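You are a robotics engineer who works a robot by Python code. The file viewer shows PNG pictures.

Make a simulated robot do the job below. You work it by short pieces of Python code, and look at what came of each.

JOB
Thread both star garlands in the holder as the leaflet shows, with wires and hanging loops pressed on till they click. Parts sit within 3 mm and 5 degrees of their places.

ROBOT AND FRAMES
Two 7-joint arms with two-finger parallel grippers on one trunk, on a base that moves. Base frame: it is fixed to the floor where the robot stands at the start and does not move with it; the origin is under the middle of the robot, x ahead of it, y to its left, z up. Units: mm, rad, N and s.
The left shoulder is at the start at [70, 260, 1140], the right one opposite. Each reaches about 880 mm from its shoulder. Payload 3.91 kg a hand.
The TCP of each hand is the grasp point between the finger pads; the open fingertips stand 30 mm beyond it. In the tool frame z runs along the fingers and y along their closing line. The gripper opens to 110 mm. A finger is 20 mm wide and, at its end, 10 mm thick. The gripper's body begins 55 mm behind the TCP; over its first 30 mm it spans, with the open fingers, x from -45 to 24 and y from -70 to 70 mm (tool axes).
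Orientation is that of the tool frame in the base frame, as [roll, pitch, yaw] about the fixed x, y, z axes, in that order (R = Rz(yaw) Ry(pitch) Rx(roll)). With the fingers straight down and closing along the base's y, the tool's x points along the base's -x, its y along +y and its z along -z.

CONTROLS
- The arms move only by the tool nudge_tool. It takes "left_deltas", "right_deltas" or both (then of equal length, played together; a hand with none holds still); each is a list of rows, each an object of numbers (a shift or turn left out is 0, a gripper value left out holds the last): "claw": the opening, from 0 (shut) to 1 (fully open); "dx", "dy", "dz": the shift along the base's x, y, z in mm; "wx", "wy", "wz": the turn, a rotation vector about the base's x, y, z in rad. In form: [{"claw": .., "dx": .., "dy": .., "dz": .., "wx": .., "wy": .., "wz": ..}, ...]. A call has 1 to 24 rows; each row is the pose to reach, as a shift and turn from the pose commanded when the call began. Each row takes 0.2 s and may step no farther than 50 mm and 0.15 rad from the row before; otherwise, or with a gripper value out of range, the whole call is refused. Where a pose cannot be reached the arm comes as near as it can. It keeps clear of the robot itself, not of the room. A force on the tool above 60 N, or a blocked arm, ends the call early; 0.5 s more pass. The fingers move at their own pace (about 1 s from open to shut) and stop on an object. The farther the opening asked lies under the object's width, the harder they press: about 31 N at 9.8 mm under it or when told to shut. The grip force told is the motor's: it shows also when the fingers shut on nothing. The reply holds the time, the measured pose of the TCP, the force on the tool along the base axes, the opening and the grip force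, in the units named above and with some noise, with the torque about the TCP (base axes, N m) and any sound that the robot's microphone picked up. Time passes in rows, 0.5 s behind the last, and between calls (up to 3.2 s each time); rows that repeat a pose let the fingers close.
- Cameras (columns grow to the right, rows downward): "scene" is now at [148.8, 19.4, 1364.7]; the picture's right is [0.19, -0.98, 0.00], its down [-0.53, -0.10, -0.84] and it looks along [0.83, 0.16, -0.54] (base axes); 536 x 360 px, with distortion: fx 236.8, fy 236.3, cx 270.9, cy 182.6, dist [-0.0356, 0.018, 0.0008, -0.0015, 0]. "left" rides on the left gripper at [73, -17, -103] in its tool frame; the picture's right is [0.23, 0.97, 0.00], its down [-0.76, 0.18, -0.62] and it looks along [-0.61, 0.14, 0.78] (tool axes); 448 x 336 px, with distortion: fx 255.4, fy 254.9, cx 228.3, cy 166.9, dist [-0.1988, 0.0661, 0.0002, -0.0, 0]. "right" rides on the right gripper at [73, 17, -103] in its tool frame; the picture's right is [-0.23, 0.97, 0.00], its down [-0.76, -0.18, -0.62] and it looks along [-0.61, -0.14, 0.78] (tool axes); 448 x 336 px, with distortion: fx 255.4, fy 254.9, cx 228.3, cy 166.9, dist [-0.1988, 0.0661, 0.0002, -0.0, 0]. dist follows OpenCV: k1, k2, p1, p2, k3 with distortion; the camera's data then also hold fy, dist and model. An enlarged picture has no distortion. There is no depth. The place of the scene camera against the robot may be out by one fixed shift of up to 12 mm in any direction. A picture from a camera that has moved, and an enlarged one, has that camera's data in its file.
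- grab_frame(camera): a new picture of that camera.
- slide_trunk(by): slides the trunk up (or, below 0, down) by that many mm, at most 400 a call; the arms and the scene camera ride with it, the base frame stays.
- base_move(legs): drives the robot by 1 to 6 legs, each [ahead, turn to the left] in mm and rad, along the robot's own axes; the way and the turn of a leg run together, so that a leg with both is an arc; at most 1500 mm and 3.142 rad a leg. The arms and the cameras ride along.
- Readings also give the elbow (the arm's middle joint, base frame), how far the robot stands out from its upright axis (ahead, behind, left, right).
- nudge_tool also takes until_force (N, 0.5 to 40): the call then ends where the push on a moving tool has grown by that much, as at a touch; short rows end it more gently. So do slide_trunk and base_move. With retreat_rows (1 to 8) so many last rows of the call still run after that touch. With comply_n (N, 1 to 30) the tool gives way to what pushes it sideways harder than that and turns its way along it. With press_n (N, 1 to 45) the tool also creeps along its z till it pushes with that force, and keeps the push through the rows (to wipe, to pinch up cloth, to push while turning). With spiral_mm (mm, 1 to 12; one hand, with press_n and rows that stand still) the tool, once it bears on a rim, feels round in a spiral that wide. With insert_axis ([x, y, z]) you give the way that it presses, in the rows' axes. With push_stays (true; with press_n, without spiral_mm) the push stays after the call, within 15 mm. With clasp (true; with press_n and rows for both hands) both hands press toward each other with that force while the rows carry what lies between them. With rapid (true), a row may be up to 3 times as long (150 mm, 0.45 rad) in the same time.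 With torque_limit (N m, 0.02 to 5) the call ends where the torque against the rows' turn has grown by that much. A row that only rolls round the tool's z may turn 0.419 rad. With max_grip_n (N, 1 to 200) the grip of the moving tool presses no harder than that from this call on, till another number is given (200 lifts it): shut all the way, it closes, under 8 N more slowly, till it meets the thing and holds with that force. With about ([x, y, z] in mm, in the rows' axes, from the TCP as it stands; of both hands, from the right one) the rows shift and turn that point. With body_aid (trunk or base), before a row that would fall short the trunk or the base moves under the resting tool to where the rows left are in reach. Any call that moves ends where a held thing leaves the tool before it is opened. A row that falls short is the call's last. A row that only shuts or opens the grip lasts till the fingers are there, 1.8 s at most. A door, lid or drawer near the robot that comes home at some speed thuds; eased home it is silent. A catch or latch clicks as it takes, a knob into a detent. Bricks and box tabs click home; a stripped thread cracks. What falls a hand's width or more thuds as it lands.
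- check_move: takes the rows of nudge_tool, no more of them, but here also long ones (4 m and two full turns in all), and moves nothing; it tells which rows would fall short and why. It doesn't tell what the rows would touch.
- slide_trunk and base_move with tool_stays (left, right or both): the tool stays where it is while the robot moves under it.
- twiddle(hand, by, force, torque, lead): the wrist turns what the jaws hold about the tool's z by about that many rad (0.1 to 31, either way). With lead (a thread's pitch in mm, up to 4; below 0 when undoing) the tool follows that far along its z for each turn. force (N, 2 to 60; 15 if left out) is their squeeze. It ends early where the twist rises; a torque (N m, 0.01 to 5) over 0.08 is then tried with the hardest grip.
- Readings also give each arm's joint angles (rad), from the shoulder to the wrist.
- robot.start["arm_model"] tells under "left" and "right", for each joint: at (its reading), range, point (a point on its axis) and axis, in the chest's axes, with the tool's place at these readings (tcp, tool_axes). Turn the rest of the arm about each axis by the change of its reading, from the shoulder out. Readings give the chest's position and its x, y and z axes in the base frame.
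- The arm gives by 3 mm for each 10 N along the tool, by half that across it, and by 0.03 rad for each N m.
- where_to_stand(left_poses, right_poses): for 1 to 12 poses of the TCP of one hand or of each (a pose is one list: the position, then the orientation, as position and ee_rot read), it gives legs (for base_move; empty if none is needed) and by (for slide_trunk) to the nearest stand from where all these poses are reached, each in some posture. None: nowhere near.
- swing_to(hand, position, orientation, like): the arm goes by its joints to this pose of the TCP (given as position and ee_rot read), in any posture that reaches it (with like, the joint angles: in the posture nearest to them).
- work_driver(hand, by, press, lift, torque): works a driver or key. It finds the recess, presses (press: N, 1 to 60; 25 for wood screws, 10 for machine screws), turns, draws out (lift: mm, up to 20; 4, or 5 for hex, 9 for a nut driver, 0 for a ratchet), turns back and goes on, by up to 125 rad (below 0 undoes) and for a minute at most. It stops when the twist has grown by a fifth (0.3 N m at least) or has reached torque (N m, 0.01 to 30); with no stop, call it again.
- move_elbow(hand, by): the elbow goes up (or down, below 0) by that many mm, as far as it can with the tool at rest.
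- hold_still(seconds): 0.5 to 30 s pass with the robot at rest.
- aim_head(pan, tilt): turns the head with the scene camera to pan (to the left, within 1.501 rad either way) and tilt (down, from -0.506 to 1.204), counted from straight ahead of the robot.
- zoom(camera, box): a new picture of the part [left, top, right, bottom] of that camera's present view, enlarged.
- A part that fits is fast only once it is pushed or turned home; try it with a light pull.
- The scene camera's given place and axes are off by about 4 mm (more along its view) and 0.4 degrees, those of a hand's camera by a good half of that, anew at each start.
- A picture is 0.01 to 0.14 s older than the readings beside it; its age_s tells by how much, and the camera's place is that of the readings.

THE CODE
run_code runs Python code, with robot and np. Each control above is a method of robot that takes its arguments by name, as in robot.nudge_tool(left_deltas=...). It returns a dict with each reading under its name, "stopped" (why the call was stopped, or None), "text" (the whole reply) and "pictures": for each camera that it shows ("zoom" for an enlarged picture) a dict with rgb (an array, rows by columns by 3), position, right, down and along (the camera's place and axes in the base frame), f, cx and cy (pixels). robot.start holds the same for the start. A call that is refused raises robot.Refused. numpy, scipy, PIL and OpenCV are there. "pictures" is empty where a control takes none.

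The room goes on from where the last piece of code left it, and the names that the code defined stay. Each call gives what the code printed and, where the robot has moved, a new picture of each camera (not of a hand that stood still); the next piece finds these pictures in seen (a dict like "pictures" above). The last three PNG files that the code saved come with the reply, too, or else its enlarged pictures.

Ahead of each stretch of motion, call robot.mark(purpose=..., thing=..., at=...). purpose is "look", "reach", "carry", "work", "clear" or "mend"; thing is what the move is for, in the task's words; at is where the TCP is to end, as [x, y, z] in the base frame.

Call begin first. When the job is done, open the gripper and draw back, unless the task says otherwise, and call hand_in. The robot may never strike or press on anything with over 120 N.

Request:
begin()

```text
The code runs in /workdir/runs/start0.
t: 0.0
left_position: [403.1, 498.0, 1051.9]
left_ee_rot: [-3.141, 0.0, 3.141]
left_wrist_force: [-0.9, 0.1, -0.4]
left_ft_torque: [-0.02, 0.0, 0.01]
left_grip_width: 110.2
left_finger_force: 0.1
left_joint angles: [-0.279, 2.244, 0.248, 1.972, -1.197, 0.546, 2.26]
left_elbow: [165.0, 551.5, 1365.7]
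right_position: [454.5, 47.6, 1052.6]
right_ee_rot: [3.142, 0.0, 3.141]
right_wrist_force: [-0.2, -0.1, -0.2]
right_ft_torque: [-0.02, -0.02, 0.03]
right_grip_width: 109.8
right_finger_force: 0.0
right_joint angles: [2.145, -0.106, -1.747, 1.574, -1.323, 0.571, -3.011]
right_elbow: [385.4, -188.5, 1336.4]
trunk travel left (down, up): [-650.0, 290.0]
robot x, y, heading: [-0.9, 0.6, -0.004]
stands out: [501.0, 284.0, 634.0, 323.0]
chest position: [-0.3, 1.0, 1140.8]
chest axes: [[1.0, 0.0, -0.0002], [0.0, 1.0, -0.0003], [0.0002, 0.0003, 1.0]]
head pan, tilt: [0.19, 0.571]
at 0 s; pictures: scene, right, left
```

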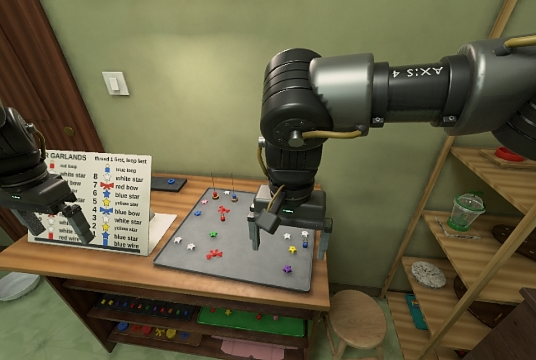

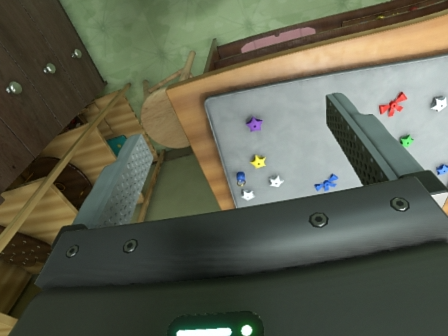

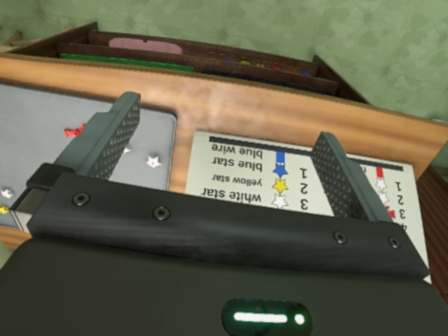

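```python
from PIL import Image
import cv2
print(robot.start.keys())
print({k:v for k,v in robot.start.items() if k not in('pictures','text')})
def Z(cam,box,name):
    r=robot.zoom(camera=cam,box=box)
    p=r['pictures']['zoom']
    Image.fromarray(p['rgb']).save(name)
    print(name,p['rgb'].shape,{k:v for k,v in p.items() if k!='rgb'})
    return p
z1=Z('scene',[15,140,165,265],'leaf.png')
z2=Z('scene',[145,170,325,305],'tray.png')
z3=Z('scene',[185,165,255,225],'holder.png')
```

```text
dict_keys(['stopped', 'text', 't', 'left_position', 'left_ee_rot', 'left_wrist_force', 'left_ft_torque', 'left_grip_width', 'left_finger_force', 'left_joint angles', 'left_elbow', 'right_position', 'right_ee_rot', 'right_wrist_force', 'right_ft_torque', 'right_grip_width', 'right_finger_force', 'right_joint angles', 'right_elbow', 'trunk travel left (down, up)', 'robot x, y, heading', 'stands out', 'chest position', 'chest axes', 'head pan, tilt', 'pictures', 'arm_model'])
{'stopped': None, 't': 0.0, 'left_position': [403.1, 498.0, 1051.9], 'left_ee_rot': [-3.141, 0.0, 3.141], 'left_wrist_force': [-0.9, 0.1, -0.4], 'left_ft_torque': [-0.02, 0.0, 0.01], 'left_grip_width': 110.2, 'left_finger_force': 0.1, 'left_joint angles': [-0.279, 2.244, 0.248, 1.972, -1.197, 0.546, 2.26], 'left_elbow': [165.0, 551.5, 1365.7], 'right_position': [454.5, 47.6, 1052.6], 'right_ee_rot': [3.142, 0.0, 3.141], 'right_wrist_force': [-0.2, -0.1, -0.2], 'right_ft_torque': [-0.02, -0.02, 0.03], 'right_grip_width': 109.8, 'right_finger_force': 0.0, 'right_joint angles': [2.145, -0.106, -1.747, 1.574, -1.323, 0.571, -3.011], 'right_elbow': [385.4, -188.5, 1336.4], 'trunk travel left (down, up)': [-650.0, 290.0], 'robot x, y, heading': [-0.9, 0.6, -0.004], 'stands out': [501.0, 284.0, 634.0, 323.0], 'chest position':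 [-0.3, 1.0, 1140.8], 'chest axes': [[1.0, 0.0, -0.0002], [0.0, 1.0, -0.0003], [0.0002, 0.0003, 1.0]], 'head pan, tilt': [0.19, 0.571], 'arm_model': {'left': {'at': [-0.2789, 2.24537, 0.24714, 1.97187, -1.19799, 0.54716, 2.2595], 'range': [[-1.15192, 2.96706], [-0.40143, 2.56563], [-2.56563, 2.56563], [0.03491, 2.51327], [-1.46608, 1.46608], [-2.00713, 2.00713], [-3.00197, 3.00197]], 'point': [[69.8, 187.5, 0.1], [69.8, 259.9, 0.1], [89.3, 348.5, 68.3], [165.4, 550.6, 224.9], [377.1, 467.7, 168.8], [402.7, 498.8, 102.6], [402.7, 498.8, 47.6]], 'axis': [[0.0, -1.0, -0.0003], [0.9614, 0.0001, -0.2752], [-0.1719, -0.7808, -0.6006], [0.0268, 0.6058, -0.7952], [-0.5427, -0.6592, -0.5205], [-0.7721, 0.6355, 0.0], [-0.0002, -0.0002, 1.0]], 'slides': [False, False, False, False, False, False, False], 'tcp': [402.7, 498.9, -87.4], 'tool_axes': [[-1.0, 0.0, -0.0002], [0.0, 1.0, 0.0002], [0.0002, 0.0002, -1.0]]}, 'right': {'at': [2.14571, -0.10716, -1.74725, 1.57446, -1.32279, 0.57037, -3.00999], 'range': [[-1.15192, 2.96706], [-0.40143, 2.56563], [-2.56563, 2.56563], [0.03491, 2.51327], [-1.46608, 1.46608], [-2.00713, 2.00713], [-3.00197, 3.00197]], 'point': [[69.8, -188.1, 0.0], [69.8, -260.4, 0.0], [164.5, -248.3, 61.4], [385.8, -189.7, 198.3], [412.6, 40.8, 167.2], [454.1, 46.4, 102.0], [454.1, 46.4, 47.0]], 'axis': [[0.0, -1.0, -0.0003], [0.5439, 0.0002, -0.8391], [0.8343, 0.1068, 0.5408], [-0.5512, 0.1743, 0.8159], [0.8343, 0.1104, 0.5401], [-0.1313, 0.9913, 0.0003], [0.0002, 0.0003, -1.0]], 'slides': [False, False, False, False, False, False, False], 'tcp': [454.1, 46.4, -88.0], 'tool_axes': [[-1.0, -0.0001, -0.0002], [-0.0001, 1.0, 0.0003], [0.0002, 0.0003, -1.0]]}}}
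leaf.png (357, 536, 3) {'position': array([ 148.8,   19.4, 1364.7]), 'right': array([ 1.897e-01, -9.818e-01,  2.000e-04]), 'down': array([-0.5301, -0.1026, -0.8417]), 'along': array([ 0.8265,  0.1596, -0.5399]), 'f': 666.1, 'cx': 781.7, 'cy': 122.3, 'age_s': 0.032}
tray.png (357, 536, 3) {'position': array([ 148.8,   19.4, 1364.7]), 'right': array([ 1.897e-01, -9.818e-01,  2.000e-04]), 'down': array([-0.5301, -0.1026, -0.8417]), 'along': array([ 0.8265,  0.1596, -0.5399]), 'f': 618.7, 'cx': 362.6, 'cy': 33.2, 'age_s': 0.032}
holder.png (357, 536, 3) {'position': array([ 148.8,   19.4, 1364.7]), 'right': array([ 1.897e-01, -9.818e-01,  2.000e-04]), 'down': array([-0.5301, -0.1026, -0.8417]), 'along': array([ 0.8265,  0.1596, -0.5399]), 'f': 1401.7, 'cx': 569.8, 'cy': 104.8, 'age_s': 0.032}
at 0 s; pictures: leaf.png, tray.png, holder.png
```

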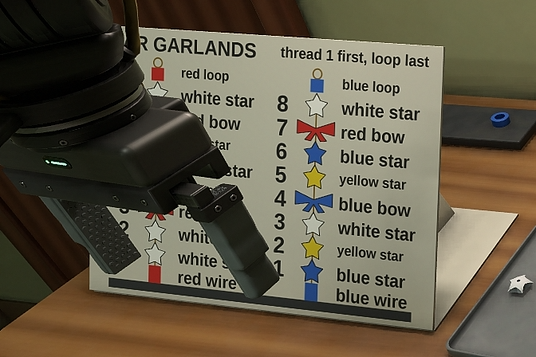

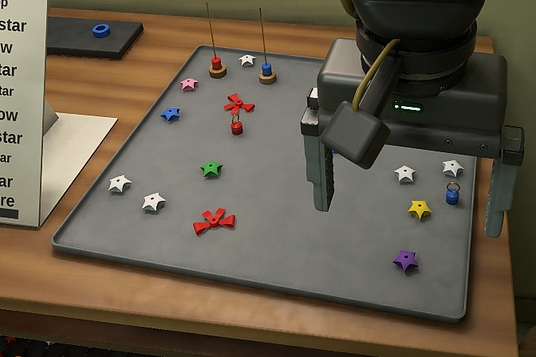

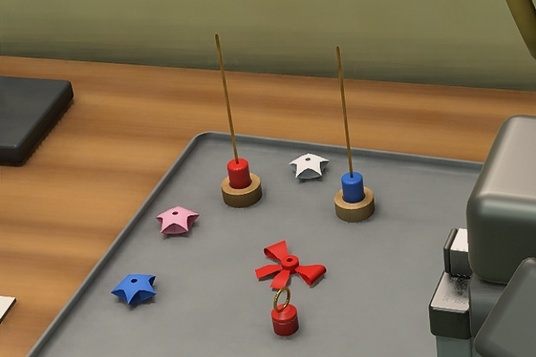

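```python
z4=Z('scene',[195,168,245,212],'a.png')
z5=Z('left',[180,120,430,290],'b.png')
z6=Z('right',[190,70,448,230],'c.png')
```

```text
a.png (357, 536, 3) {'position': array([ 148.8,   19.4, 1364.7]), 'right': array([ 1.897e-01, -9.818e-01,  2.000e-04]), 'down': array([-0.5301, -0.1026, -0.8417]), 'along': array([ 0.8265,  0.1596, -0.5399]), 'f': 1912.4, 'cx': 679.5, 'cy': 118.6, 'age_s': 0.032}
b.png (333, 448, 3) {'position': array([ 329.9,  482.9, 1157.2]), 'right': array([-0.2275,  0.9737, -0.    ]), 'down': array([0.7617, 0.178 , 0.623 ]), 'along': array([ 0.6066,  0.1417, -0.7823]), 'f': 400.2, 'cx': 79.8, 'cy': 95.7, 'age_s': 0.021}
c.png (333, 448, 3) {'position': array([ 382.2,   63.7, 1153.7]), 'right': array([ 2.272e-01,  9.739e-01, -3.000e-04]), 'down': array([ 0.762 , -0.1776,  0.6227]), 'along': array([ 0.6064, -0.1418, -0.7824]), 'f': 386.4, 'cx': 59.8, 'cy': 196.8, 'age_s': 0.028}
at 0 s; pictures: a.png, b.png, c.png
```

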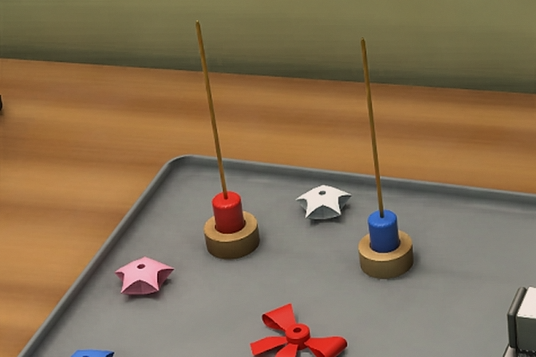

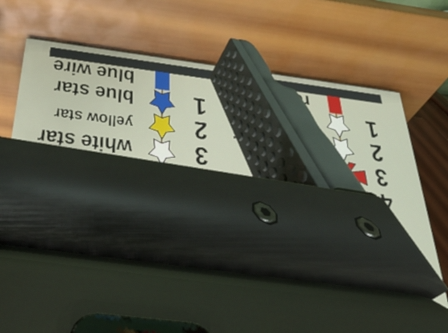

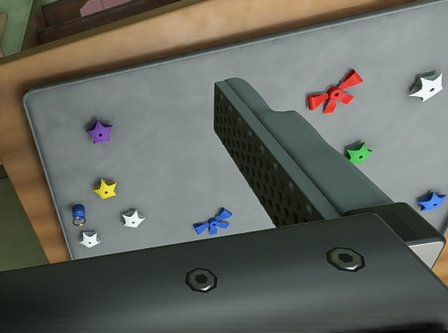

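```python
z7=Z('scene',[25,145,100,255],'a.png')
z8=Z('scene',[140,165,215,225],'b.png')
z9=Z('scene',[235,180,325,295],'c.png')
```

```text
a.png (357, 536, 3) {'position': array([ 148.8,   19.4, 1364.7]), 'right': array([ 1.897e-01, -9.818e-01,  2.000e-04]), 'down': array([-0.5301, -0.1026, -0.8417]), 'along': array([ 0.8265,  0.1596, -0.5399]), 'f': 756.6, 'cx': 901.3, 'cy': 122.7, 'age_s': 0.032}
b.png (357, 536, 3) {'position': array([ 148.8,   19.4, 1364.7]), 'right': array([ 1.897e-01, -9.818e-01,  2.000e-04]), 'down': array([-0.5301, -0.1026, -0.8417]), 'along': array([ 0.8265,  0.1596, -0.5399]), 'f': 1397.8, 'cx': 822.0, 'cy': 104.9, 'age_s': 0.032}
c.png (357, 536, 3) {'position': array([ 148.8,   19.4, 1364.7]), 'right': array([ 1.897e-01, -9.818e-01,  2.000e-04]), 'down': array([-0.5301, -0.1026, -0.8417]), 'along': array([ 0.8265,  0.1596, -0.5399]), 'f': 728.7, 'cx': 239.2, 'cy': 7.9, 'age_s': 0.032}
at 0 s; pictures: a.png, b.png, c.png
```

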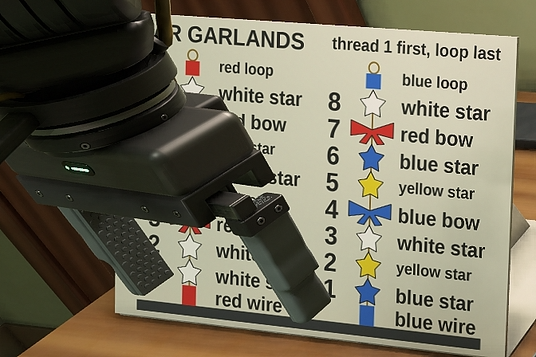

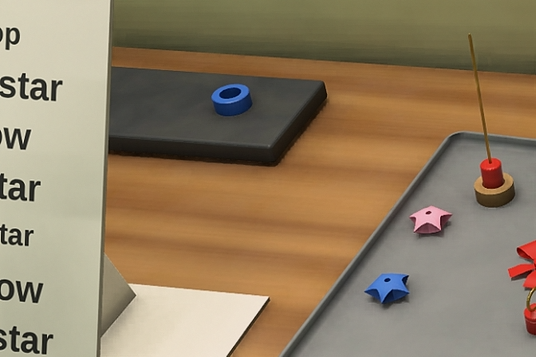

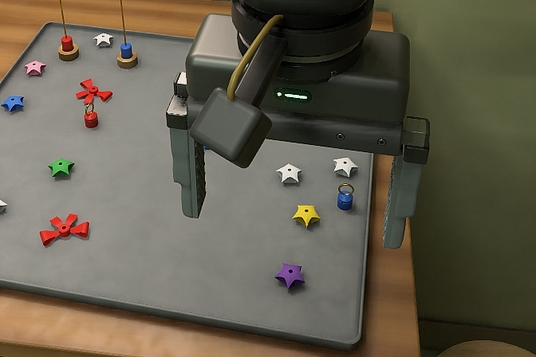

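```python
np.set_printoptions(precision=1,suppress=True,linewidth=160)
def ray(p,u,v):
    x=(u-p['cx'])/p['f']; y=(v-p['cy'])/p.get('fy',p['f'])
    if p.get('dist') is not None:
        K=np.array([[p['f'],0,p['cx']],[0,p.get('fy',p['f']),p['cy']],[0,0,1.]])
        q=cv2.undistortPointsIter(np.array([[[u,v]]],float),K,np.array(p['dist'],float),None,None,(3,100,1e-9))[0,0]
        x,y=q
    d=np.array(p['right'])*x+np.array(p['down'])*y+np.array(p['along'])
    return np.array(p['position'],float),d/np.linalg.norm(d)
def tri(*obs):
    A=np.zeros((3,3));b=np.zeros(3);R=[]
    for p,u,v in obs:
        o,d=ray(p,u,v);M=np.eye(3)-np.outer(d,d);A+=M;b+=M@o;R.append((o,M))
    X=np.linalg.solve(A,b)
    return X,[round(float(np.linalg.norm(M@(X-o))),2) for o,M in R]
def onz(p,u,v,z):
    o,d=ray(p,u,v);return o+d*(z-o[2])/d[2]
def proj(p,X):
    X=np.atleast_2d(np.array(X,float))-np.array(p['position'])
    c=np.stack([X@np.array(p['right']),X@np.array(p['down']),X@np.array(p['along'])],1)
    x=c[:,0]/c[:,2];y=c[:,1]/c[:,2]
    if p.get('dist') is not None:
        k1,k2,p1,p2,k3=p['dist'];r2=x*x+y*y;s=1+k1*r2+k2*r2*r2+k3*r2**3
        x,y=x*s+2*p1*x*y+p2*(r2+2*x*x),y*s+p1*(r2+2*y*y)+2*p2*x*y
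    return np.squeeze(np.stack([x*p['f']+p['cx'],y*p.get('fy',p['f'])+p['cy']],1))
print({k:v for k,v in robot.start['pictures']['scene'].items() if k!='rgb'})
print('purple',tri((z9,290,270),(z6,99,129)))
print('yellow',tri((z9,306,211),(z6,105,186)))
print('white',tri((z9,289,171),(z6,132,217)))
print('green',tri((z9,61,165),(z6,359,151)))
print('redbow',tri((z9,64,227),(z6,336,93)))
```

```text
{'position': array([ 148.8,   19.4, 1364.7]), 'right': array([ 0.2, -1. ,  0. ]), 'down': array([-0.5, -0.1, -0.8]), 'along': array([ 0.8,  0.2, -0.5]), 'f': 236.8, 'cx': 270.9, 'cy': 182.6, 'fy': 236.3, 'dist': array([-0.,  0.,  0., -0.,  0.]), 'model': 'radial', 'age_s': 0.032}
purple (array([572.7,  57. , 812.9]), [2.32, 2.32])
yellow (array([657.1,  51.4, 796.8]), [2.56, 2.56])
white (array([748.7,  78.7, 756.7]), [1.93, 1.93])
green (array([634.3, 294.7, 840.1]), [1.06, 1.06])
redbow (array([576.7, 271.2, 822.2]), [2.65, 2.65])
at 0 s; pictures: none, as the robot has not moved
```

```python
np.set_printoptions(precision=2,suppress=True,linewidth=160)
print('leaf corner BR',tri((z1,433,331),(z5,26,38)))
print('leaf corner BL',tri((z1,89,290),(z5,400,92)))
print('leaf yellow2',tri((z1,312,247),(z5,162,125)))
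print('leaf white3',tri((z1,313,223),(z5,162,151)))
L0=robot.start['pictures']['left'];S0=robot.start['pictures']['scene'];R0=robot.start['pictures']['right']
print('white star',tri((z2,119,181),(L0,153,160)))
print('red bow',tri((z2,214,221),(L0,76,130)))
z10=Z('left',[0,70,200,230],'a.png')
```

```text
leaf corner BR (array([549.73, 476.77, 791.95]), [0.89, 0.89])
leaf corner BL (array([539.26, 936.5 , 767.77]), [3.03, 3.03])
leaf yellow2 (array([583.16, 628.83, 854.15]), [0.0, 0.0])
leaf white3 (array([597.51, 630.39, 876.62]), [0.32, 0.32])
white star (array([620.73, 413.97, 803.47]), [1.18, 1.18])
red bow (array([585.42, 276.22, 803.6 ]), [0.59, 0.59])
a.png (333, 448, 3) {'position': array([ 329.9,  482.9, 1157.2]), 'right': array([-0.23,  0.97, -0.  ]), 'down': array([0.76, 0.18, 0.62]), 'along': array([ 0.61,  0.14, -0.78]), 'f': 453.5, 'cx': 481.3, 'cy': 202.1, 'age_s': 0.021}
at 0 s; pictures: a.png
```

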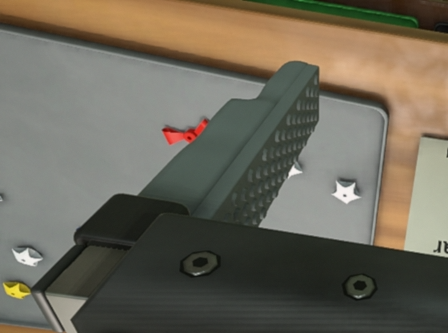

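```python
for zt in (790,800):
    print('z',zt)
    for n,(p,u,v) in dict(trayNL=(z2,52,245),trayNR=(z2,466,320),trayFL=(z2,200,45),redcup=(z4,232,245),bluecup=(z4,386,264),ring=(z8,231,105),holderNR=(z8,273,163),holderFR=(z8,327,92),tableNR=(S0,329,306),tableFR=(z2,492,38),leafBR=(z1,433,331),leafBL=(z1,89,290),footR=(z1,518,213),tableNL=(S0,0,266),tablefar=(z8,113,49)).items():
        print(n,onz(p,u,v,zt))
P=onz(z4,232,245,798)
# wire height
for n,(p,u,v) in dict(tip=(z4,197,21),captop=(z4,226,197),cuptop=(z4,232,226)).items():
    o,d=ray(p,u,v); t=np.linalg.norm(P[:2]-o[:2])/np.linalg.norm(d[:2]); print(n,o+d*t)
P=onz(z1,433,331,792)
print(robot.start['text'][-300:])
```

```text
z 790
trayNL [530.34 447.83 790.  ]
trayNR [527.27 -12.76 790.  ]
trayFL [941.11 449.05 790.  ]
redcup [869.68 388.55 790.  ]
bluecup [869.25 307.24 790.  ]
ring [942.94 630.98 790.  ]
holderNR [878.42 560.1  790.  ]
holderFR [974.04 568.21 790.  ]
tableNR [495.96 -61.41 790.  ]
tableFR [1055.53  -29.55  790.  ]
leafBR [550.02 478.05 790.  ]
leafBL [527.67 901.89 790.  ]
footR [745.12 488.5  790.  ]
tableNL [436.11 879.03 790.  ]
tablefar [1001.73  770.43  790.  ]
z 800
trayNL [523.7  440.37 800.  ]
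trayNR [520.68 -12.2  800.  ]
trayFL [927.32 441.57 800.  ]
redcup [857.14 382.12 800.  ]
bluecup [856.71 302.23 800.  ]
ring [929.13 620.34 800.  ]
holderNR [865.73 550.69 800.  ]
holderFR [959.68 558.66 800.  ]
tableNR [489.92 -60.   800.  ]
tableFR [1039.75  -28.7   800.  ]
leafBR [543.03 470.07 800.  ]
leafBL [521.08 886.54 800.  ]
footR [734.75 480.34 800.  ]
tableNL [431.11 864.07 800.  ]
tablefar [986.89 757.36 800.  ]
tip [859.66 383.39 926.2 ]
captop [859.97 382.78 827.  ]
cuptop [860.29 382.15 809.37]
bow: [385.4, -188.5, 1336.4]
trunk travel left (down, up): [-650.0, 290.0]
robot x, y, heading: [-0.9, 0.6, -0.004]
stands out: [501.0, 284.0, 634.0, 323.0]
chest position: [-0.3, 1.0, 1140.8]
chest axes: [[1.0, 0.0, -0.0002], [0.0, 1.0, -0.0003], [0.0002, 0.0003, 1.0]]
head pan, tilt: [0.19, 0.571]
at 0 s; pictures: none, as the robot has not moved
```

```python
o,d=ray(z1,444,45); print('leaf top R',o+d*(478-o[1])/d[1])
pi=np.pi
def pose(x,y,z,yaw=0): return [x,y,z,pi,0,pi+yaw]
for poses in ([pose(930,720,900),pose(930,720,990),pose(930,620,900)],
              [pose(930,720,900),pose(930,720,990),pose(930,620,900),pose(860,382,880),pose(720,30,835),pose(600,410,835),pose(590,60,835),pose(900,60,835)]):
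    r=robot.where_to_stand(left_poses=poses); print(r['text'])
    r=robot.where_to_stand(right_poses=poses); print(r['text'])
```

```text
leaf top R [ 691.4   478.   1061.61]
legs: [[0.0, 1.03], [437.3, 0.0], [0.0, -1.553]]
by: 0.0
legs: [[0.0, 1.166], [571.2, 0.0], [0.0, -0.119]]
by: 0.0
legs: [[0.0, 1.03], [437.3, 0.0], [0.0, -2.077]]
by: 200.0
legs: [[0.0, 1.107], [503.1, 0.0], [0.0, -0.059]]
by: 200.0
at 0 s; pictures: scene
```

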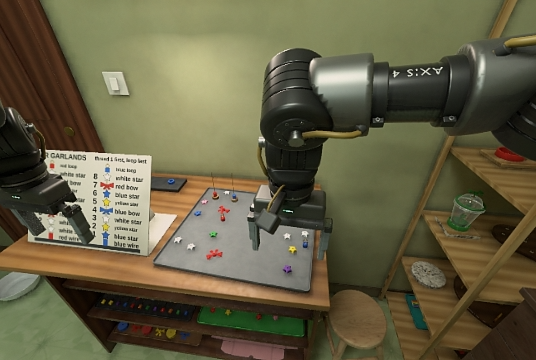

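```python
from scipy.spatial.transform import Rotation as Rot
from scipy.optimize import least_squares
AM=robot.start['arm_model']
def fk(side,q,full=False):
    m=AM[side];R=np.eye(3);t=np.zeros(3);pts=[]
    for i in range(7):
        p=np.array(m['point'][i]);a=np.array(m['axis'][i]);a=a/np.linalg.norm(a)
        pts.append(R@p+t)
        Ri=Rot.from_rotvec(a*(q[i]-m['at'][i])).as_matrix()
        t=R@(p-Ri@p)+t;R=R@Ri
    P=R@np.array(m['tcp'])+t;Rt=R@np.array(m['tool_axes']).T
    return (P,Rt,np.array(pts)) if full else (P,Rt)
ST=dict(robot.start)
def upd(r):
    for k,v in r.items():
        if k not in('pictures','text'): ST[k]=v
    return r
def cur(h='left'):
    return np.array(ST[h+'_position'],float),Rot.from_euler('xyz',ST[h+'_ee_rot'])
def Rdown(yaw): return Rot.from_euler('xyz',[pi,0,pi+yaw])
def mkrow(dp,w=None,claw=None):
    r=dict(dx=float(dp[0]),dy=float(dp[1]),dz=float(dp[2]))
    if w is not None: r.update(wx=float(w[0]),wy=float(w[1]),wz=float(w[2]))
    if claw is not None: r['claw']=float(claw)
    return r
def prof(n):
    # smooth trapezoid progress over n rows
    k=np.arange(n)+0.5; ra=max(1.0,min(3.0,n/3))
    v=np.minimum(1,np.minimum(k/ra,(n-k)/ra)); return np.cumsum(v)/v.sum()
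def line_rows(dp,w=(0,0,0),step=45,claw=None):
    dp=np.array(dp,float);w=np.array(w,float)
    for n in range(1,25):
        s=prof(n);m=np.diff(np.r_[0,s]).max()
        if m*np.linalg.norm(dp)<=step and m*np.linalg.norm(w)<=0.14: break
    return [mkrow(dp*a,w*a,claw) for a in s]
for dp,wz in (([-170,-390,-20],0),([-170,-390,-20],-0.9),([-170,-390,-20],0.5)):
    rows=line_rows(dp,[0,0,wz])
    print(len(rows),robot.check_move(right_deltas=rows)['text'])
```

```text
13 right hand would fall short: row 9, 10, 11, 12, 13 (row 9: joint 4 at its end (1 is at the shoulder); short by 26.0 mm and 0.0 rad; the last pose is in reach with the trunk moved by -100.0 mm; with body_aid the robot looks for a place from which the rows are in reach)
13 right hand would fall short: row 9, 10, 11, 12, 13 (row 9: joint 4 at its end (1 is at the shoulder); short by 28.0 mm and 0.052 rad; the last pose is in reach with the trunk moved by -100.0 mm; with body_aid the robot looks for a place from which the rows are in reach)
13 right hand would fall short: row 8, 9, 10, 11, 12, 13 (row 8: joint 5, 7 at its end (1 is at the shoulder); short by 31.0 mm and 0.035 rad; the last pose is in reach with the trunk moved by -100.0 mm; with body_aid the robot looks for a place from which the rows are in reach)
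at 0 s; pictures: scene
```

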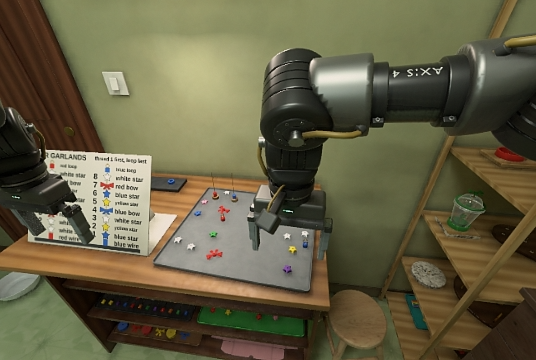

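```python
rows=line_rows([-70,-360,-30],[0,0,-0.6])
c=robot.check_move(right_deltas=rows);print(len(rows),c['text'],{k:v for k,v in c.items() if k not in('text','pictures')})
if 'fall short' not in c['text'] or 'no row' in c['text']:
    robot.mark(purpose='clear',thing='right hand away from the tray',at=[384,-312,1022])
    r=upd(robot.nudge_tool(right_deltas=rows));print(r['text'])
```

```text
12 every row is in reach {'stopped': None, 'every row is in reach': ''}
t: 3.0
left_position: [403.2, 498.1, 1051.4]
left_ee_rot: [-3.141, 0.0, 3.141]
left_wrist_force: [-0.5, 0.1, 0.1]
left_ft_torque: [0.0, 0.0, -0.01]
left_grip_width: 110.2
left_finger_force: 0.1
left_joint angles: [-0.281, 2.244, 0.246, 1.972, -1.197, 0.546, 2.258]
left_elbow: [165.0, 551.5, 1365.7]
right_position: [384.2, -312.8, 1022.4]
right_ee_rot: [3.139, 0.0, 2.544]
right_wrist_force: [0.6, 0.9, 0.1]
right_ft_torque: [-0.03, -0.01, 0.02]
right_grip_width: 109.8
right_finger_force: 0.0
right_joint angles: [2.405, 0.833, -2.121, 2.367, -1.257, 0.443, -2.662]
right_elbow: [265.4, -524.0, 1334.1]
right joints allow a turn about the tool's z of: [5.585, -0.349]
trunk travel left (down, up): [-650.0, 290.0]
robot x, y, heading: [-0.9, 0.6, -0.004]
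stands out: [457.0, 284.0, 634.0, 600.0]
chest position: [-0.3, 0.9, 1141.2]
chest axes: [[1.0, 0.0, -0.0002], [0.0, 1.0, -0.0001], [0.0002, 0.0001, 1.0]]
head pan, tilt: [0.19, 0.571]
at 3 s; pictures: scene, right
```

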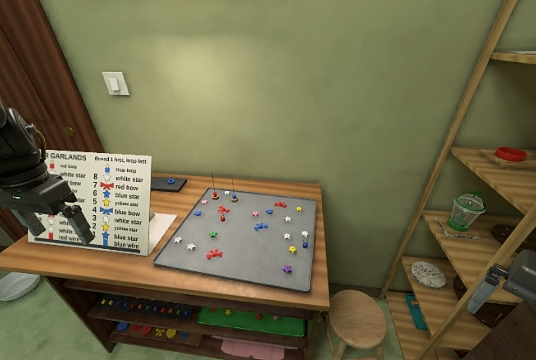

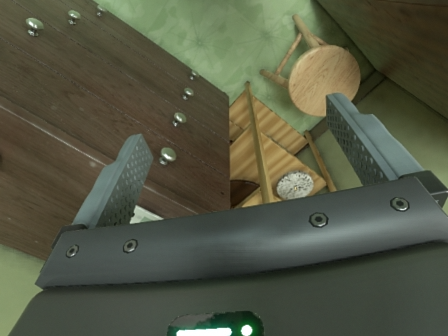

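```python
A0=Z('scene',[150,170,325,300],'a.png')
A1=Z('scene',[235,190,320,250],'b.png')
A2=Z('scene',[165,185,250,245],'c.png')
A3=robot.zoom(camera='scene',box=[160,215,245,275])['pictures']['zoom']
A4=robot.zoom(camera='scene',box=[240,225,325,285])['pictures']['zoom']
```

```text
a.png (357, 536, 3) {'position': array([ 148.9,   19.3, 1365. ]), 'right': array([ 0.19, -0.98,  0.  ]), 'down': array([-0.53, -0.1 , -0.84]), 'along': array([ 0.83,  0.16, -0.54]), 'f': 642.7, 'cx': 359.4, 'cy': 34.5, 'age_s': 0.015}
b.png (357, 536, 3) {'position': array([ 148.9,   19.3, 1365. ]), 'right': array([ 0.19, -0.98,  0.  ]), 'down': array([-0.53, -0.1 , -0.84]), 'along': array([ 0.83,  0.16, -0.54]), 'f': 1399.7, 'cx': 228.2, 'cy': -43.8, 'age_s': 0.015}
c.png (357, 536, 3) {'position': array([ 148.9,   19.3, 1365. ]), 'right': array([ 0.19, -0.98,  0.  ]), 'down': array([-0.53, -0.1 , -0.84]), 'along': array([ 0.83,  0.16, -0.54]), 'f': 1397.8, 'cx': 643.8, 'cy': -14.0, 'age_s': 0.015}
at 3 s; pictures: a.png, b.png, c.png
```

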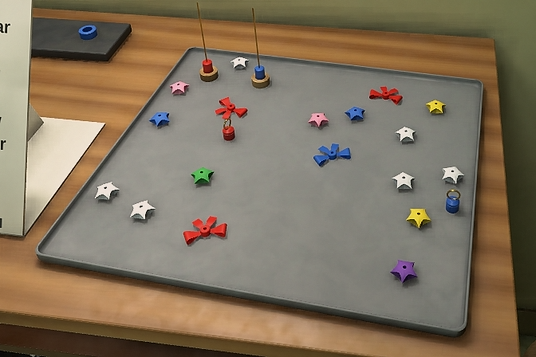

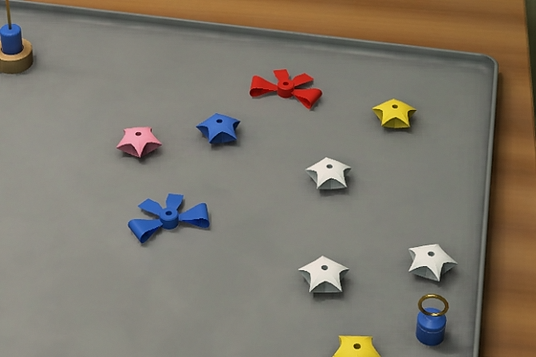

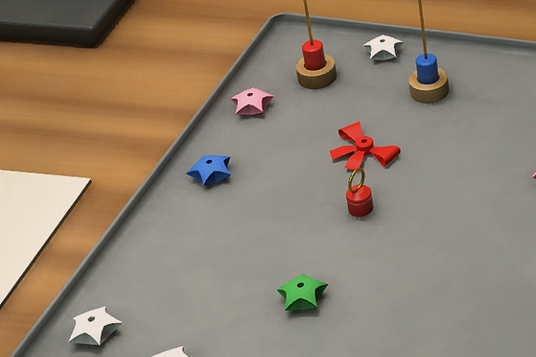

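```python
raw=dict(white1=(A2,382,41),pink1=(A2,251,95),blue1=(A2,209,161),green=(A2,301,286),white2=(A2,91,319),white3=(A0,141,207),
 rbow1=(A2,364,141),rbow2=(A0,205,228),rbow3=(A1,286,82),bbow=(A1,168,213),pink2=(A1,138,134),blue2=(A1,219,121),yellow1=(A1,394,106),white4=(A1,329,166),white5=(A1,324,267),white6=(A1,431,254),yellow2=(A1,357,347),purple=(A0,404,266),
 rloop=(A2,359,194),bloop=(A1,431,318))
for k,(p,u,v) in raw.items(): print(k,onz(p,u,v,810))
robot.mark(purpose='reach',thing='red wire (trunk up to clear the leaflet)',at=[403,498,1201])
r=upd(robot.slide_trunk(by=150));print(r['text'])
B0=Z('scene',[30,165,175,290],'a.png')
```

```text
white1 [894.54 348.01 810.  ]
pink1 [819.44 411.04 810.  ]
blue1 [751.73 408.13 810.  ]
green [661.88 310.7  810.  ]
white2 [617.36 411.6  810.  ]
white3 [597.9  356.76 810.  ]
rbow1 [788.28 321.41 810.  ]
rbow2 [583.44 274.34 810.  ]
rbow3 [858.01 118.32 810.  ]
bbow [725.12 165.57 810.  ]
pink2 [789.62 199.33 810.  ]
blue2 [811.27 153.02 810.  ]
yellow1 [846.66  47.78 810.  ]
white4 [782.59  80.56 810.  ]
white5 [699.92  72.47 810.  ]
white6 [720.91  15.86 810.  ]
yellow2 [647.22  48.4  810.  ]
purple [575.84  55.2  810.  ]
rloop [740.27 306.6  810.  ]
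bloop [674.09  12.6  810.  ]
t: 5.3
left_position: [404.3, 500.1, 1201.8]
left_ee_rot: [-3.141, -0.001, 3.141]
left_wrist_force: [-0.8, 0.1, -0.3]
left_ft_torque: [-0.01, 0.0, 0.0]
left_grip_width: 110.2
left_finger_force: 0.0
left_joint angles: [-0.281, 2.244, 0.25, 1.97, -1.199, 0.546, 2.258]
left_elbow: [166.8, 549.4, 1514.4]
right_position: [383.7, -312.7, 1171.8]
right_ee_rot: [3.139, 0.0, 2.544]
right_wrist_force: [0.1, -0.2, -0.6]
right_ft_torque: [-0.01, -0.03, 0.02]
right_grip_width: 109.8
right_finger_force: 0.1
right_joint angles: [2.405, 0.833, -2.119, 2.368, -1.257, 0.445, -2.66]
right_elbow: [265.0, -523.3, 1482.4]
trunk travel left (down, up): [-800.0, 140.0]
robot x, y, heading: [-0.9, 0.6, -0.004]
stands out: [458.0, 284.0, 634.0, 600.0]
chest position: [0.5, -0.5, 1289.0]
chest axes: [[1.0, 0.0, -0.0004], [0.0, 1.0, -0.0001], [0.0004, 0.0001, 1.0]]
head pan, tilt: [0.19, 0.571]
a.png (357, 536, 3) {'position': array([ 149.1,   19.2, 1514.2]), 'right': array([ 0.19, -0.98,  0.  ]), 'down': array([-0.53, -0.1 , -0.84]), 'along': array([ 0.83,  0.16, -0.54]), 'f': 665.7, 'cx': 746.2, 'cy': 50.9, 'age_s': 0.038}
at 5 s; pictures: scene, right, left, a.png
```

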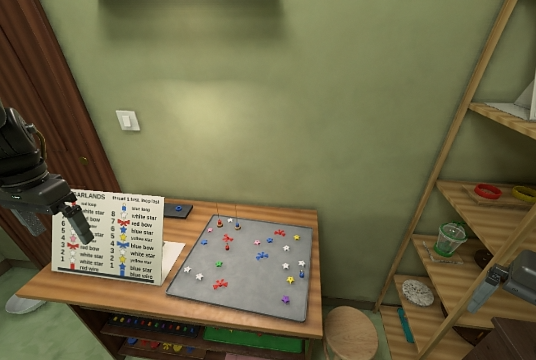

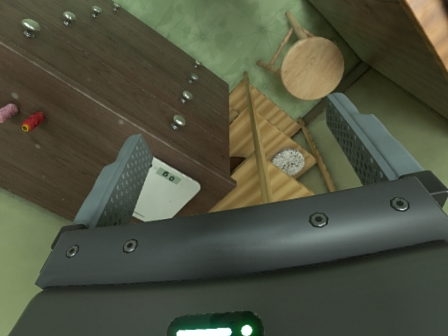

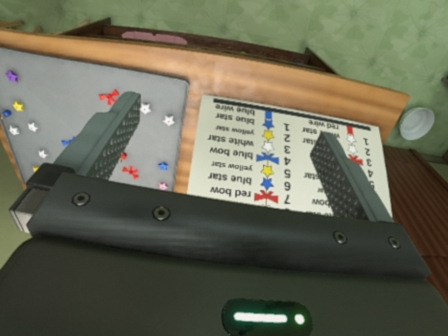

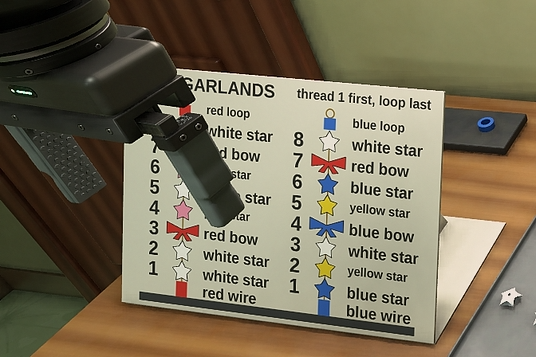

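```python
B1=Z('scene',[160,195,245,255],'a.png')
B2=Z('scene',[235,215,320,275],'b.png')
rng=np.array(AM['left']['range'])
def ik(Pw,Rw,stand,chestz,q0,side='left',wreg=0.5):
    bx,by,h=stand;Rb=Rot.from_euler('z',h).as_matrix()
    P=Rb.T@(np.array(Pw,float)-np.array([bx,by,chestz]));Rt=Rb.T@Rw.as_matrix()
    def f(q):
        p,R=fk(side,q)
        m=np.maximum(0,0.25-np.minimum(q-rng[:,0],rng[:,1]-q))
        return np.r_[p-P,300*Rot.from_matrix(R@Rt.T).as_rotvec(),wreg*(q-q0),5*m]
    s=least_squares(f,np.clip(q0,rng[:,0]+.01,rng[:,1]-.01),bounds=(rng[:,0],rng[:,1]))
    p,R,pts=fk(side,s.x,True)
    return s.x,np.linalg.norm(s.fun[:6]),pts@Rb.T+np.array([bx,by,chestz])
q0=np.array(ST['left_joint angles'])
T=dict(holdR=(930,760,880),holdRhi=(930,760,1000),holdB=(930,620,900),wire=(860,382,880),white1=(895,348,831),white2=(617,412,831),white3=(598,357,831),rbow2=(583,274,831),rbow3=(858,118,831),yellow1=(847,48,831),white6=(721,16,831),bloop=(674,13,831))
for stand in ((200,280,-0.75),(200,280,-0.5),(200,200,-0.35)):
  print(stand)
  for k,P in T.items():
    q,e,pts=ik(P,Rdown(0),stand,1289,q0)
    print(k,q,round(e,1),'elbow',pts[3].round(),'w5',pts[4].round())
```

```text
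a.png (357, 536, 3) {'position': array([ 149.1,   19.2, 1514.2]), 'right': array([ 0.19, -0.98,  0.  ]), 'down': array([-0.53, -0.1 , -0.84]), 'along': array([ 0.83,  0.16, -0.54]), 'f': 1395.9, 'cx': 673.0, 'cy': -73.3, 'age_s': 0.038}
b.png (357, 536, 3) {'position': array([ 149.1,   19.2, 1514.2]), 'right': array([ 0.19, -0.98,  0.  ]), 'down': array([-0.53, -0.1 , -0.84]), 'along': array([ 0.83,  0.16, -0.54]), 'f': 1395.9, 'cx': 228.3, 'cy': -191.6, 'age_s': 0.038}
(200, 280, -0.75)
holdR [ 0.66  1.4  -1.27  0.53 -1.11  0.43  1.53] 0.0 elbow [ 726.  648. 1220.] w5 [ 931.  727. 1140.]
holdRhi [-0.17  1.81 -0.72  1.01 -0.87  0.64  1.93] 0.0 elbow [ 708.  672. 1354.] w5 [ 914.  717. 1252.]
holdB [-0.89  1.76  0.06  1.29 -0.77  0.32  2.27] 0.0 elbow [ 737.  642. 1311.] w5 [ 914.  601. 1163.]
wire [-1.15  2.2   0.18  1.77 -0.5   0.07  3.  ] 8.3 elbow [ 796.  494. 1354.] w5 [ 854.  388. 1153.]
white1 [-1.15  2.26  0.09  1.72 -0.35  0.11  3.  ] 66.7 elbow [ 798.  474. 1360.] w5 [ 866.  388. 1153.]
white2 [ 1.39  1.2  -2.57  2.34 -0.5  -0.74  3.  ] 21.7 elbow [ 772.  575. 1236.] w5 [ 670.  443. 1072.]
white3 [-0.09  0.97 -0.44  2.27 -1.47 -0.76  3.  ] 49.6 elbow [ 641.  640. 1062.] w5 [ 669.  408. 1048.]
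rbow2 [ 0.12  0.81 -0.62  2.15 -1.47 -0.82  3.  ] 79.6 elbow [ 649.  574. 1020.] w5 [ 668.  341. 1021.]
rbow3 [-1.15  2.48  0.35  1.7  -0.44  0.2   3.  ] 174.8 elbow [ 793.  388. 1387.] w5 [ 850.  250. 1206.]
yellow1 [-1.15  2.57  0.42  1.65 -0.48  0.25  3.  ] 210.7 elbow [ 787.  356. 1395.] w5 [ 842.  204. 1226.]
white6 [-1.15  2.57  0.41  1.88 -0.33  0.07  3.  ] 247.9 elbow [ 787.  356. 1395.] w5 [ 792.  215. 1208.]
bloop [-1.15  2.57  0.34  2.01 -0.19 -0.07  3.  ] 261.3 elbow [ 787.  358. 1394.] w5 [ 768.  238. 1194.]
(200, 280, -0.5)
holdR [-1.15  2.06 -0.09  1.17 -0.29  0.52  2.42] 45.9 elbow [ 698.  686. 1332.] w5 [ 857.  728. 1165.]
holdRhi [-1.    2.13 -0.14  1.04 -0.49  0.78  2.31] 0.0 elbow [ 701.  670. 1369.] w5 [ 894.  720. 1245.]
holdB [-1.15  2.29 -0.05  1.36 -0.28  0.44  2.69] 25.5 elbow [ 732.  612. 1361.] w5 [ 878.  608. 1178.]
wire [-1.15  2.54  0.22  1.72 -0.39  0.19  3.  ] 59.8 elbow [ 750.  515. 1390.] w5 [ 831.  421. 1191.]
white1 [-1.15  2.57  0.19  1.69 -0.32  0.19  3.  ] 119.6 elbow [ 750.  505. 1392.] w5 [ 836.  417. 1192.]
white2 [-1.15  2.44 -0.01  2.35 -0.15 -0.38  3.  ] 98.5 elbow [ 746.  556. 1379.] w5 [ 683.  489. 1163.]
white3 [-1.15  2.57 -0.03  2.39 -0.02 -0.4   3.  ] 128.5 elbow [ 750.  511. 1390.] w5 [ 676.  465. 1172.]
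rbow2 [-1.15  2.57  0.09  2.39 -0.04 -0.39  3.  ] 175.1 elbow [ 750.  508. 1391.] w5 [ 677.  440. 1179.]
rbow3 [-1.15  2.57  0.53  1.77 -0.45  0.14  3.  ] 235.3 elbow [ 749.  496. 1397.] w5 [ 811.  340. 1234.]
yellow1 [-1.15  2.57  0.6   1.79 -0.45  0.12  3.  ] 280.3 elbow [ 749.  494. 1399.] w5 [ 804.  327. 1245.]
white6 [-1.15  2.57  0.6   1.97 -0.38  0.02  3.  ] 305.6 elbow [ 749.  494. 1399.] w5 [ 762.  328. 1235.]
bloop [-1.15  2.57  0.57  2.05 -0.33 -0.04  3.  ] 314.6 elbow [ 749.  495. 1398.] w5 [ 745.  334. 1229.]
(200, 200, -0.35)
holdR [-1.15  2.16 -0.08  1.15 -0.25  0.53  2.37] 89.6 elbow [ 653.  648. 1345.] w5 [ 814.  709. 1187.]
holdRhi [-1.15  2.27 -0.22  0.9  -0.15  0.89  2.48] 26.1 elbow [ 672.  618. 1358.] w5 [ 854.  713. 1247.]
holdB [-1.15  2.37 -0.05  1.31 -0.24  0.49  2.62] 58.5 elbow [ 689.  581. 1370.] w5 [ 844.  600. 1196.]
wire [-1.15  2.57  0.24  1.7  -0.39  0.19  2.95] 66.5 elbow [ 711.  503. 1392.] w5 [ 808.  418. 1197.]
white1 [-1.15  2.57  0.24  1.69 -0.34  0.17  2.96] 130.1 elbow [ 711.  503. 1392.] w5 [ 809.  419. 1198.]
white2 [-1.15  2.55  0.    2.29 -0.19 -0.32  3.  ] 81.6 elbow [ 708.  516. 1389.] w5 [ 666.  454. 1167.]
white3 [-1.15  2.57  0.06  2.34 -0.17 -0.34  3.  ] 105.9 elbow [ 710.  508. 1390.] w5 [ 658.  437. 1173.]
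rbow2 [-1.15  2.57  0.17  2.36 -0.19 -0.33  3.  ] 150.5 elbow [ 710.  505. 1392.] w5 [ 657.  413. 1183.]
rbow3 [-1.15  2.57  0.56  1.83 -0.46  0.09  3.  ] 235.9 elbow [ 711.  495. 1398.] w5 [ 781.  342. 1235.]
yellow1 [-1.15  2.57  0.63  1.86 -0.46  0.08  3.  ] 279.8 elbow [ 711.  493. 1399.] w5 [ 774.  328. 1246.]
white6 [-1.15  2.57  0.62  2.04 -0.4  -0.01  3.  ] 294.8 elbow [ 711.  494. 1399.] w5 [ 732.  326. 1237.]
bloop [-1.15  2.57  0.6   2.11 -0.36 -0.06  3.  ] 300.4 elbow [ 711.  494. 1399.] w5 [ 716.  330. 1232.]
at 5 s; pictures: a.png, b.png
```

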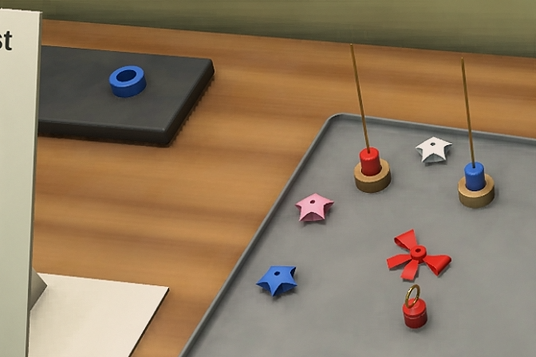

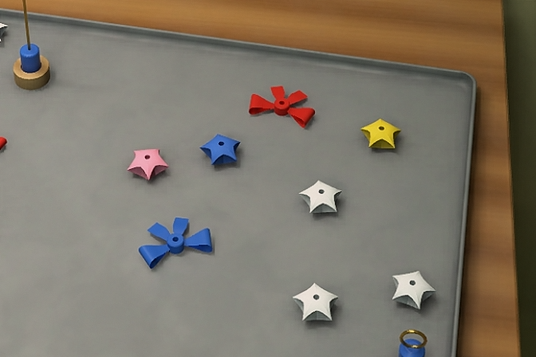

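```python
for k,(a,b) in dict(pink2=((A1,138,134),(B2,148,157)),blue2=((A1,219,121),(B2,221,143)),yellow1=((A1,394,106),(B2,381,127)),white4=((A1,329,166),(B2,321,190)),white5=((A1,324,267),(B2,316,296)),white1=((A2,382,41),(B1,433,143)),pink1=((A2,251,95),(B1,313,202)),ring=((z8,231,93),(B1,126,75)),tipR=((z4,197,21),(B1,352,44))).items(): print(k,tri(a,b))
qa=np.array([2.0,0.6,-1.9,1.5,-1.0,0.5,2.0])
def survey(stand,cz,yaw,qa):
  print(stand,cz,yaw)
  for k,P in T.items():
    q,e,pts=ik(P,Rdown(yaw),stand,cz,qa)
    print(' ',k,q,round(e,1),'elbow',pts[3].round(),'w5',pts[4].round())
survey((200,280,-0.75),1289,0,qa)
survey((200,280,-0.5),1289,0,qa)
survey((200,330,-0.9),1289,0,qa)
```

```text
pink2 (array([790.36, 198.84, 809.52]), [0.67, 0.67])
blue2 (array([813.46, 153.07, 808.23]), [0.39, 0.39])
yellow1 (array([849.83,  47.5 , 807.49]), [0.41, 0.41])
white4 (array([787.03,  80.65, 806.14]), [0.34, 0.34])
white5 (array([701.85,  72.26, 808.1 ]), [0.4, 0.4])
white1 (array([901.11, 350.26, 805.3 ]), [0.59, 0.59])
pink1 (array([821.46, 411.93, 808.44]), [0.25, 0.25])
ring (array([915.41, 607.03, 820.69]), [0.06, 0.06])
tipR (array([857.57, 381.62, 927.67]), [0.62, 0.62])
(200, 280, -0.75) 1289 0
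  holdR [ 1.35  1.47 -2.32  0.78 -0.76  0.6   1.91] 0.0 elbow [ 724.  658. 1255.] w5 [ 915.  719. 1134.]
  holdRhi [ 0.51  1.58 -0.69  0.66 -1.47  0.14  1.42] 0.9 elbow [ 708.  680. 1286.] w5 [ 931.  749. 1267.]
  holdB [ 1.68  1.5  -2.24  1.22 -1.04  0.19  2.09] 0.0 elbow [ 723.  661. 1276.] w5 [ 923.  607. 1166.]
  wire [ 1.44  1.22 -1.94  1.7  -1.09 -0.1   2.78] 0.0 elbow [ 777.  570. 1258.] w5 [ 868.  385. 1147.]
  white1 [ 1.42  1.03 -2.11  1.44 -0.91  0.01  2.75] 0.0 elbow [ 796.  505. 1242.] w5 [ 895.  348. 1098.]
  white2 [ 1.39  1.2  -2.57  2.34 -0.5  -0.74  3.  ] 21.7 elbow [ 772.  575. 1236.] w5 [ 670.  443. 1072.]
  white3 [ 1.33  1.07 -2.57  2.35 -0.35 -0.83  3.  ] 49.3 elbow [ 784.  533. 1217.] w5 [ 655.  418. 1060.]
  rbow2 [ 0.12  0.81 -0.62  2.15 -1.47 -0.82  3.  ] 79.6 elbow [ 649.  574. 1020.] w5 [ 668.  341. 1021.]
  rbow3 [ 1.24  0.53 -1.61  1.03 -1.25 -0.14  2.8 ] 0.0 elbow [ 776.  322. 1176.] w5 [ 868.  122. 1098.]
  yellow1 [ 1.28  0.3  -1.7   0.73 -1.22 -0.03  2.77] 0.0 elbow [ 743.  241. 1179.] w5 [ 849.   49. 1098.]
  white6 [ 1.07  0.26 -1.25  1.06 -1.47 -0.49  3.  ] 8.2 elbow [ 719.  246. 1120.] w5 [ 764.   19. 1084.]
  bloop [ 1.02  0.21 -1.2   1.07 -1.47 -0.55  3.  ] 31.6 elbow [ 701.  238. 1100.] w5 [ 738.    9. 1067.]
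(200, 280, -0.5) 1289 0
  holdR [ 1.39  1.07 -2.32  0.6  -0.88  0.64  1.88] 0.0 elbow [ 712.  662. 1233.] w5 [ 916.  716. 1132.]
  holdRhi [ 1.8   1.15 -2.34  0.71 -1.26  0.48  1.67] 0.0 elbow [ 701.  686. 1308.] w5 [ 927.  724. 1259.]
  holdB [ 1.59  1.07 -2.22  1.08 -1.    0.29  2.17] 0.0 elbow [ 719.  657. 1275.] w5 [ 918.  601. 1164.]
  wire [ 1.51  0.8  -2.01  1.47 -1.08  0.    2.76] 0.0 elbow [ 755.  560. 1257.] w5 [ 860.  382. 1147.]
  white1 [ 1.41  0.62 -2.05  1.14 -0.99  0.1   2.66] 0.0 elbow [ 759.  496. 1222.] w5 [ 888.  344. 1098.]
  white2 [ 0.51  0.97 -1.02  2.15 -1.47 -0.63  3.  ] 30.1 elbow [ 643.  673. 1092.] w5 [ 677.  443. 1068.]
  white3 [ 0.53  0.85 -1.04  2.1  -1.47 -0.66  3.  ] 53.8 elbow [ 645.  636. 1064.] w5 [ 672.  404. 1050.]
  rbow2 [ 0.61  0.63 -1.1   1.94 -1.47 -0.7   3.  ] 76.8 elbow [ 654.  559. 1034.] w5 [ 673.  325. 1030.]
  rbow3 [ 1.34 -0.04 -2.19  0.46 -1.05  0.41  2.76] 0.0 elbow [ 685.  266. 1185.] w5 [ 830.  106. 1092.]
  yellow1 [ 1.3  -0.24 -2.57  0.26 -0.87  0.73  3.  ] 15.3 elbow [ 636.  217. 1166.] w5 [ 783.   55. 1082.]
  white6 [ 1.23 -0.17 -1.62  0.58 -1.3  -0.19  2.81] 0.0 elbow [ 644.  226. 1165.] w5 [ 735.   21. 1097.]
  bloop [ 1.13 -0.13 -1.39  0.78 -1.41 -0.47  2.91] 0.0 elbow [ 644.  241. 1138.] w5 [ 708.   21. 1090.]
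(200, 330, -0.9) 1289 0
  holdR [ 1.43  1.69 -2.32  0.97 -0.79  0.47  1.94] 0.0 elbow [ 727.  692. 1272.] w5 [ 917.  727. 1139.]
  holdRhi [ 1.05  1.84 -1.53  1.05 -1.23  0.34  1.74] 0.0 elbow [ 701.  717. 1326.] w5 [ 926.  734. 1263.]
  holdB [ 1.66  1.7  -2.15  1.34 -1.09  0.1   2.14] 0.0 elbow [ 730.  689. 1270.] w5 [ 926.  614. 1167.]
  wire [ 1.25  1.36 -1.72  1.76 -1.13 -0.15  2.85] 0.0 elbow [ 796.  581. 1250.] w5 [ 871.  385. 1147.]
  white1 [ 1.25  1.19 -1.85  1.5  -0.99 -0.08  2.78] 0.0 elbow [ 812.  523. 1228.] w5 [ 901.  350. 1098.]
  white2 [ 1.3   1.26 -2.57  2.37 -0.36 -0.83  3.  ] 29.2 elbow [ 800.  562. 1228.] w5 [ 673.  452. 1066.]
  white3 [ 1.24  1.11 -2.57  2.39 -0.21 -0.93  3.  ] 55.6 elbow [ 809.  514. 1205.] w5 [ 654.  426. 1054.]
  rbow2 [-0.04  0.75 -0.42  2.15 -1.47 -0.88  3.  ] 87.7 elbow [ 652.  580. 1004.] w5 [ 669.  346. 1010.]
  rbow3 [ 1.18  0.64 -1.49  1.06 -1.28 -0.19  2.85] 0.0 elbow [ 791.  330. 1169.] w5 [ 872.  122. 1097.]
  yellow1 [ 1.24  0.42 -1.59  0.76 -1.25 -0.09  2.79] 0.0 elbow [ 756.  249. 1174.] w5 [ 854.   50. 1098.]
  white6 [ 1.05  0.34 -1.16  1.01 -1.47 -0.51  3.  ] 12.4 elbow [ 725.  244. 1117.] w5 [ 768.   17. 1081.]
  bloop [ 0.99  0.28 -1.1   1.02 -1.47 -0.58  3.  ] 34.5 elbow [ 705.  235. 1097.] w5 [ 740.    6. 1063.]
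at 5 s; pictures: none, as the robot has not moved
```

```python
survey((205,275,-0.75),1289,-0.8,np.array([1.4,1.0,-1.9,1.5,-1.0,0.0,2.0]))
robot.mark(purpose='look',thing='room on the left, then holder and tray',at=[404,500,1202])
r=upd(robot.aim_head(pan=0.95,tilt=0.75));print(r['text'][-200:])
```

```text
(205, 275, -0.75) 1289 -0.8
  holdR [ 1.26  1.48 -2.2   0.78 -0.79  0.59  1.08] 0.0 elbow [ 725.  658. 1254.] w5 [ 917.  719. 1135.]
  holdRhi [-0.02  1.77 -0.74  0.97 -1.01  0.58  1.01] 0.0 elbow [ 707.  676. 1342.] w5 [ 920.  719. 1255.]
  holdB [ 1.41  1.53 -1.93  1.23 -1.07  0.16  1.27] 0.0 elbow [ 722.  664. 1271.] w5 [ 924.  609. 1167.]
  wire [ 1.43  1.24 -1.94  1.72 -1.09 -0.11  1.98] 0.0 elbow [ 779.  571. 1258.] w5 [ 868.  385. 1147.]
  white1 [ 1.34  1.07 -1.96  1.45 -0.97 -0.04  1.92] 0.0 elbow [ 796.  513. 1231.] w5 [ 898.  349. 1098.]
  white2 [ 1.13  1.21 -2.13  2.37 -0.87 -0.76  2.44] 0.0 elbow [ 768.  576. 1206.] w5 [ 670.  407. 1077.]
  white3 [ 1.28  0.9  -2.32  2.38 -0.91 -0.79  2.79] 0.0 elbow [ 799.  463. 1198.] w5 [ 648.  333. 1075.]
  rbow2 [ 0.92  0.77 -1.62  2.29 -1.47 -0.68  3.  ] 9.9 elbow [ 768.  435. 1110.] w5 [ 631.  248. 1077.]
  rbow3 [ 1.36  0.53 -1.91  1.14 -1.09  0.01  2.16] 0.0 elbow [ 789.  314. 1206.] w5 [ 857.  118. 1098.]
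  yellow1 [ 1.36  0.32 -1.95  0.88 -1.1   0.11  2.15] 0.0 elbow [ 757.  241. 1200.] w5 [ 839.   46. 1098.]
  white6 [ 1.33  0.28 -1.85  1.26 -1.17 -0.12  2.51] 0.0 elbow [ 748.  229. 1191.] w5 [ 730.   14. 1098.]
  bloop [ 1.31  0.25 -1.84  1.38 -1.2  -0.19  2.65] 0.0 elbow [ 740.  219. 1186.] w5 [ 688.    9. 1097.]
, 0.6, -0.004]
stands out: [457.0, 284.0, 634.0, 600.0]
chest position: [0.2, -0.5, 1289.0]
chest axes: [[1.0, 0.0, -0.0001], [0.0, 1.0, -0.0001], [0.0001, 0.0001, 1.0]]
head pan, tilt: [0.951, 0.752]
at 7 s; pictures: scene
```

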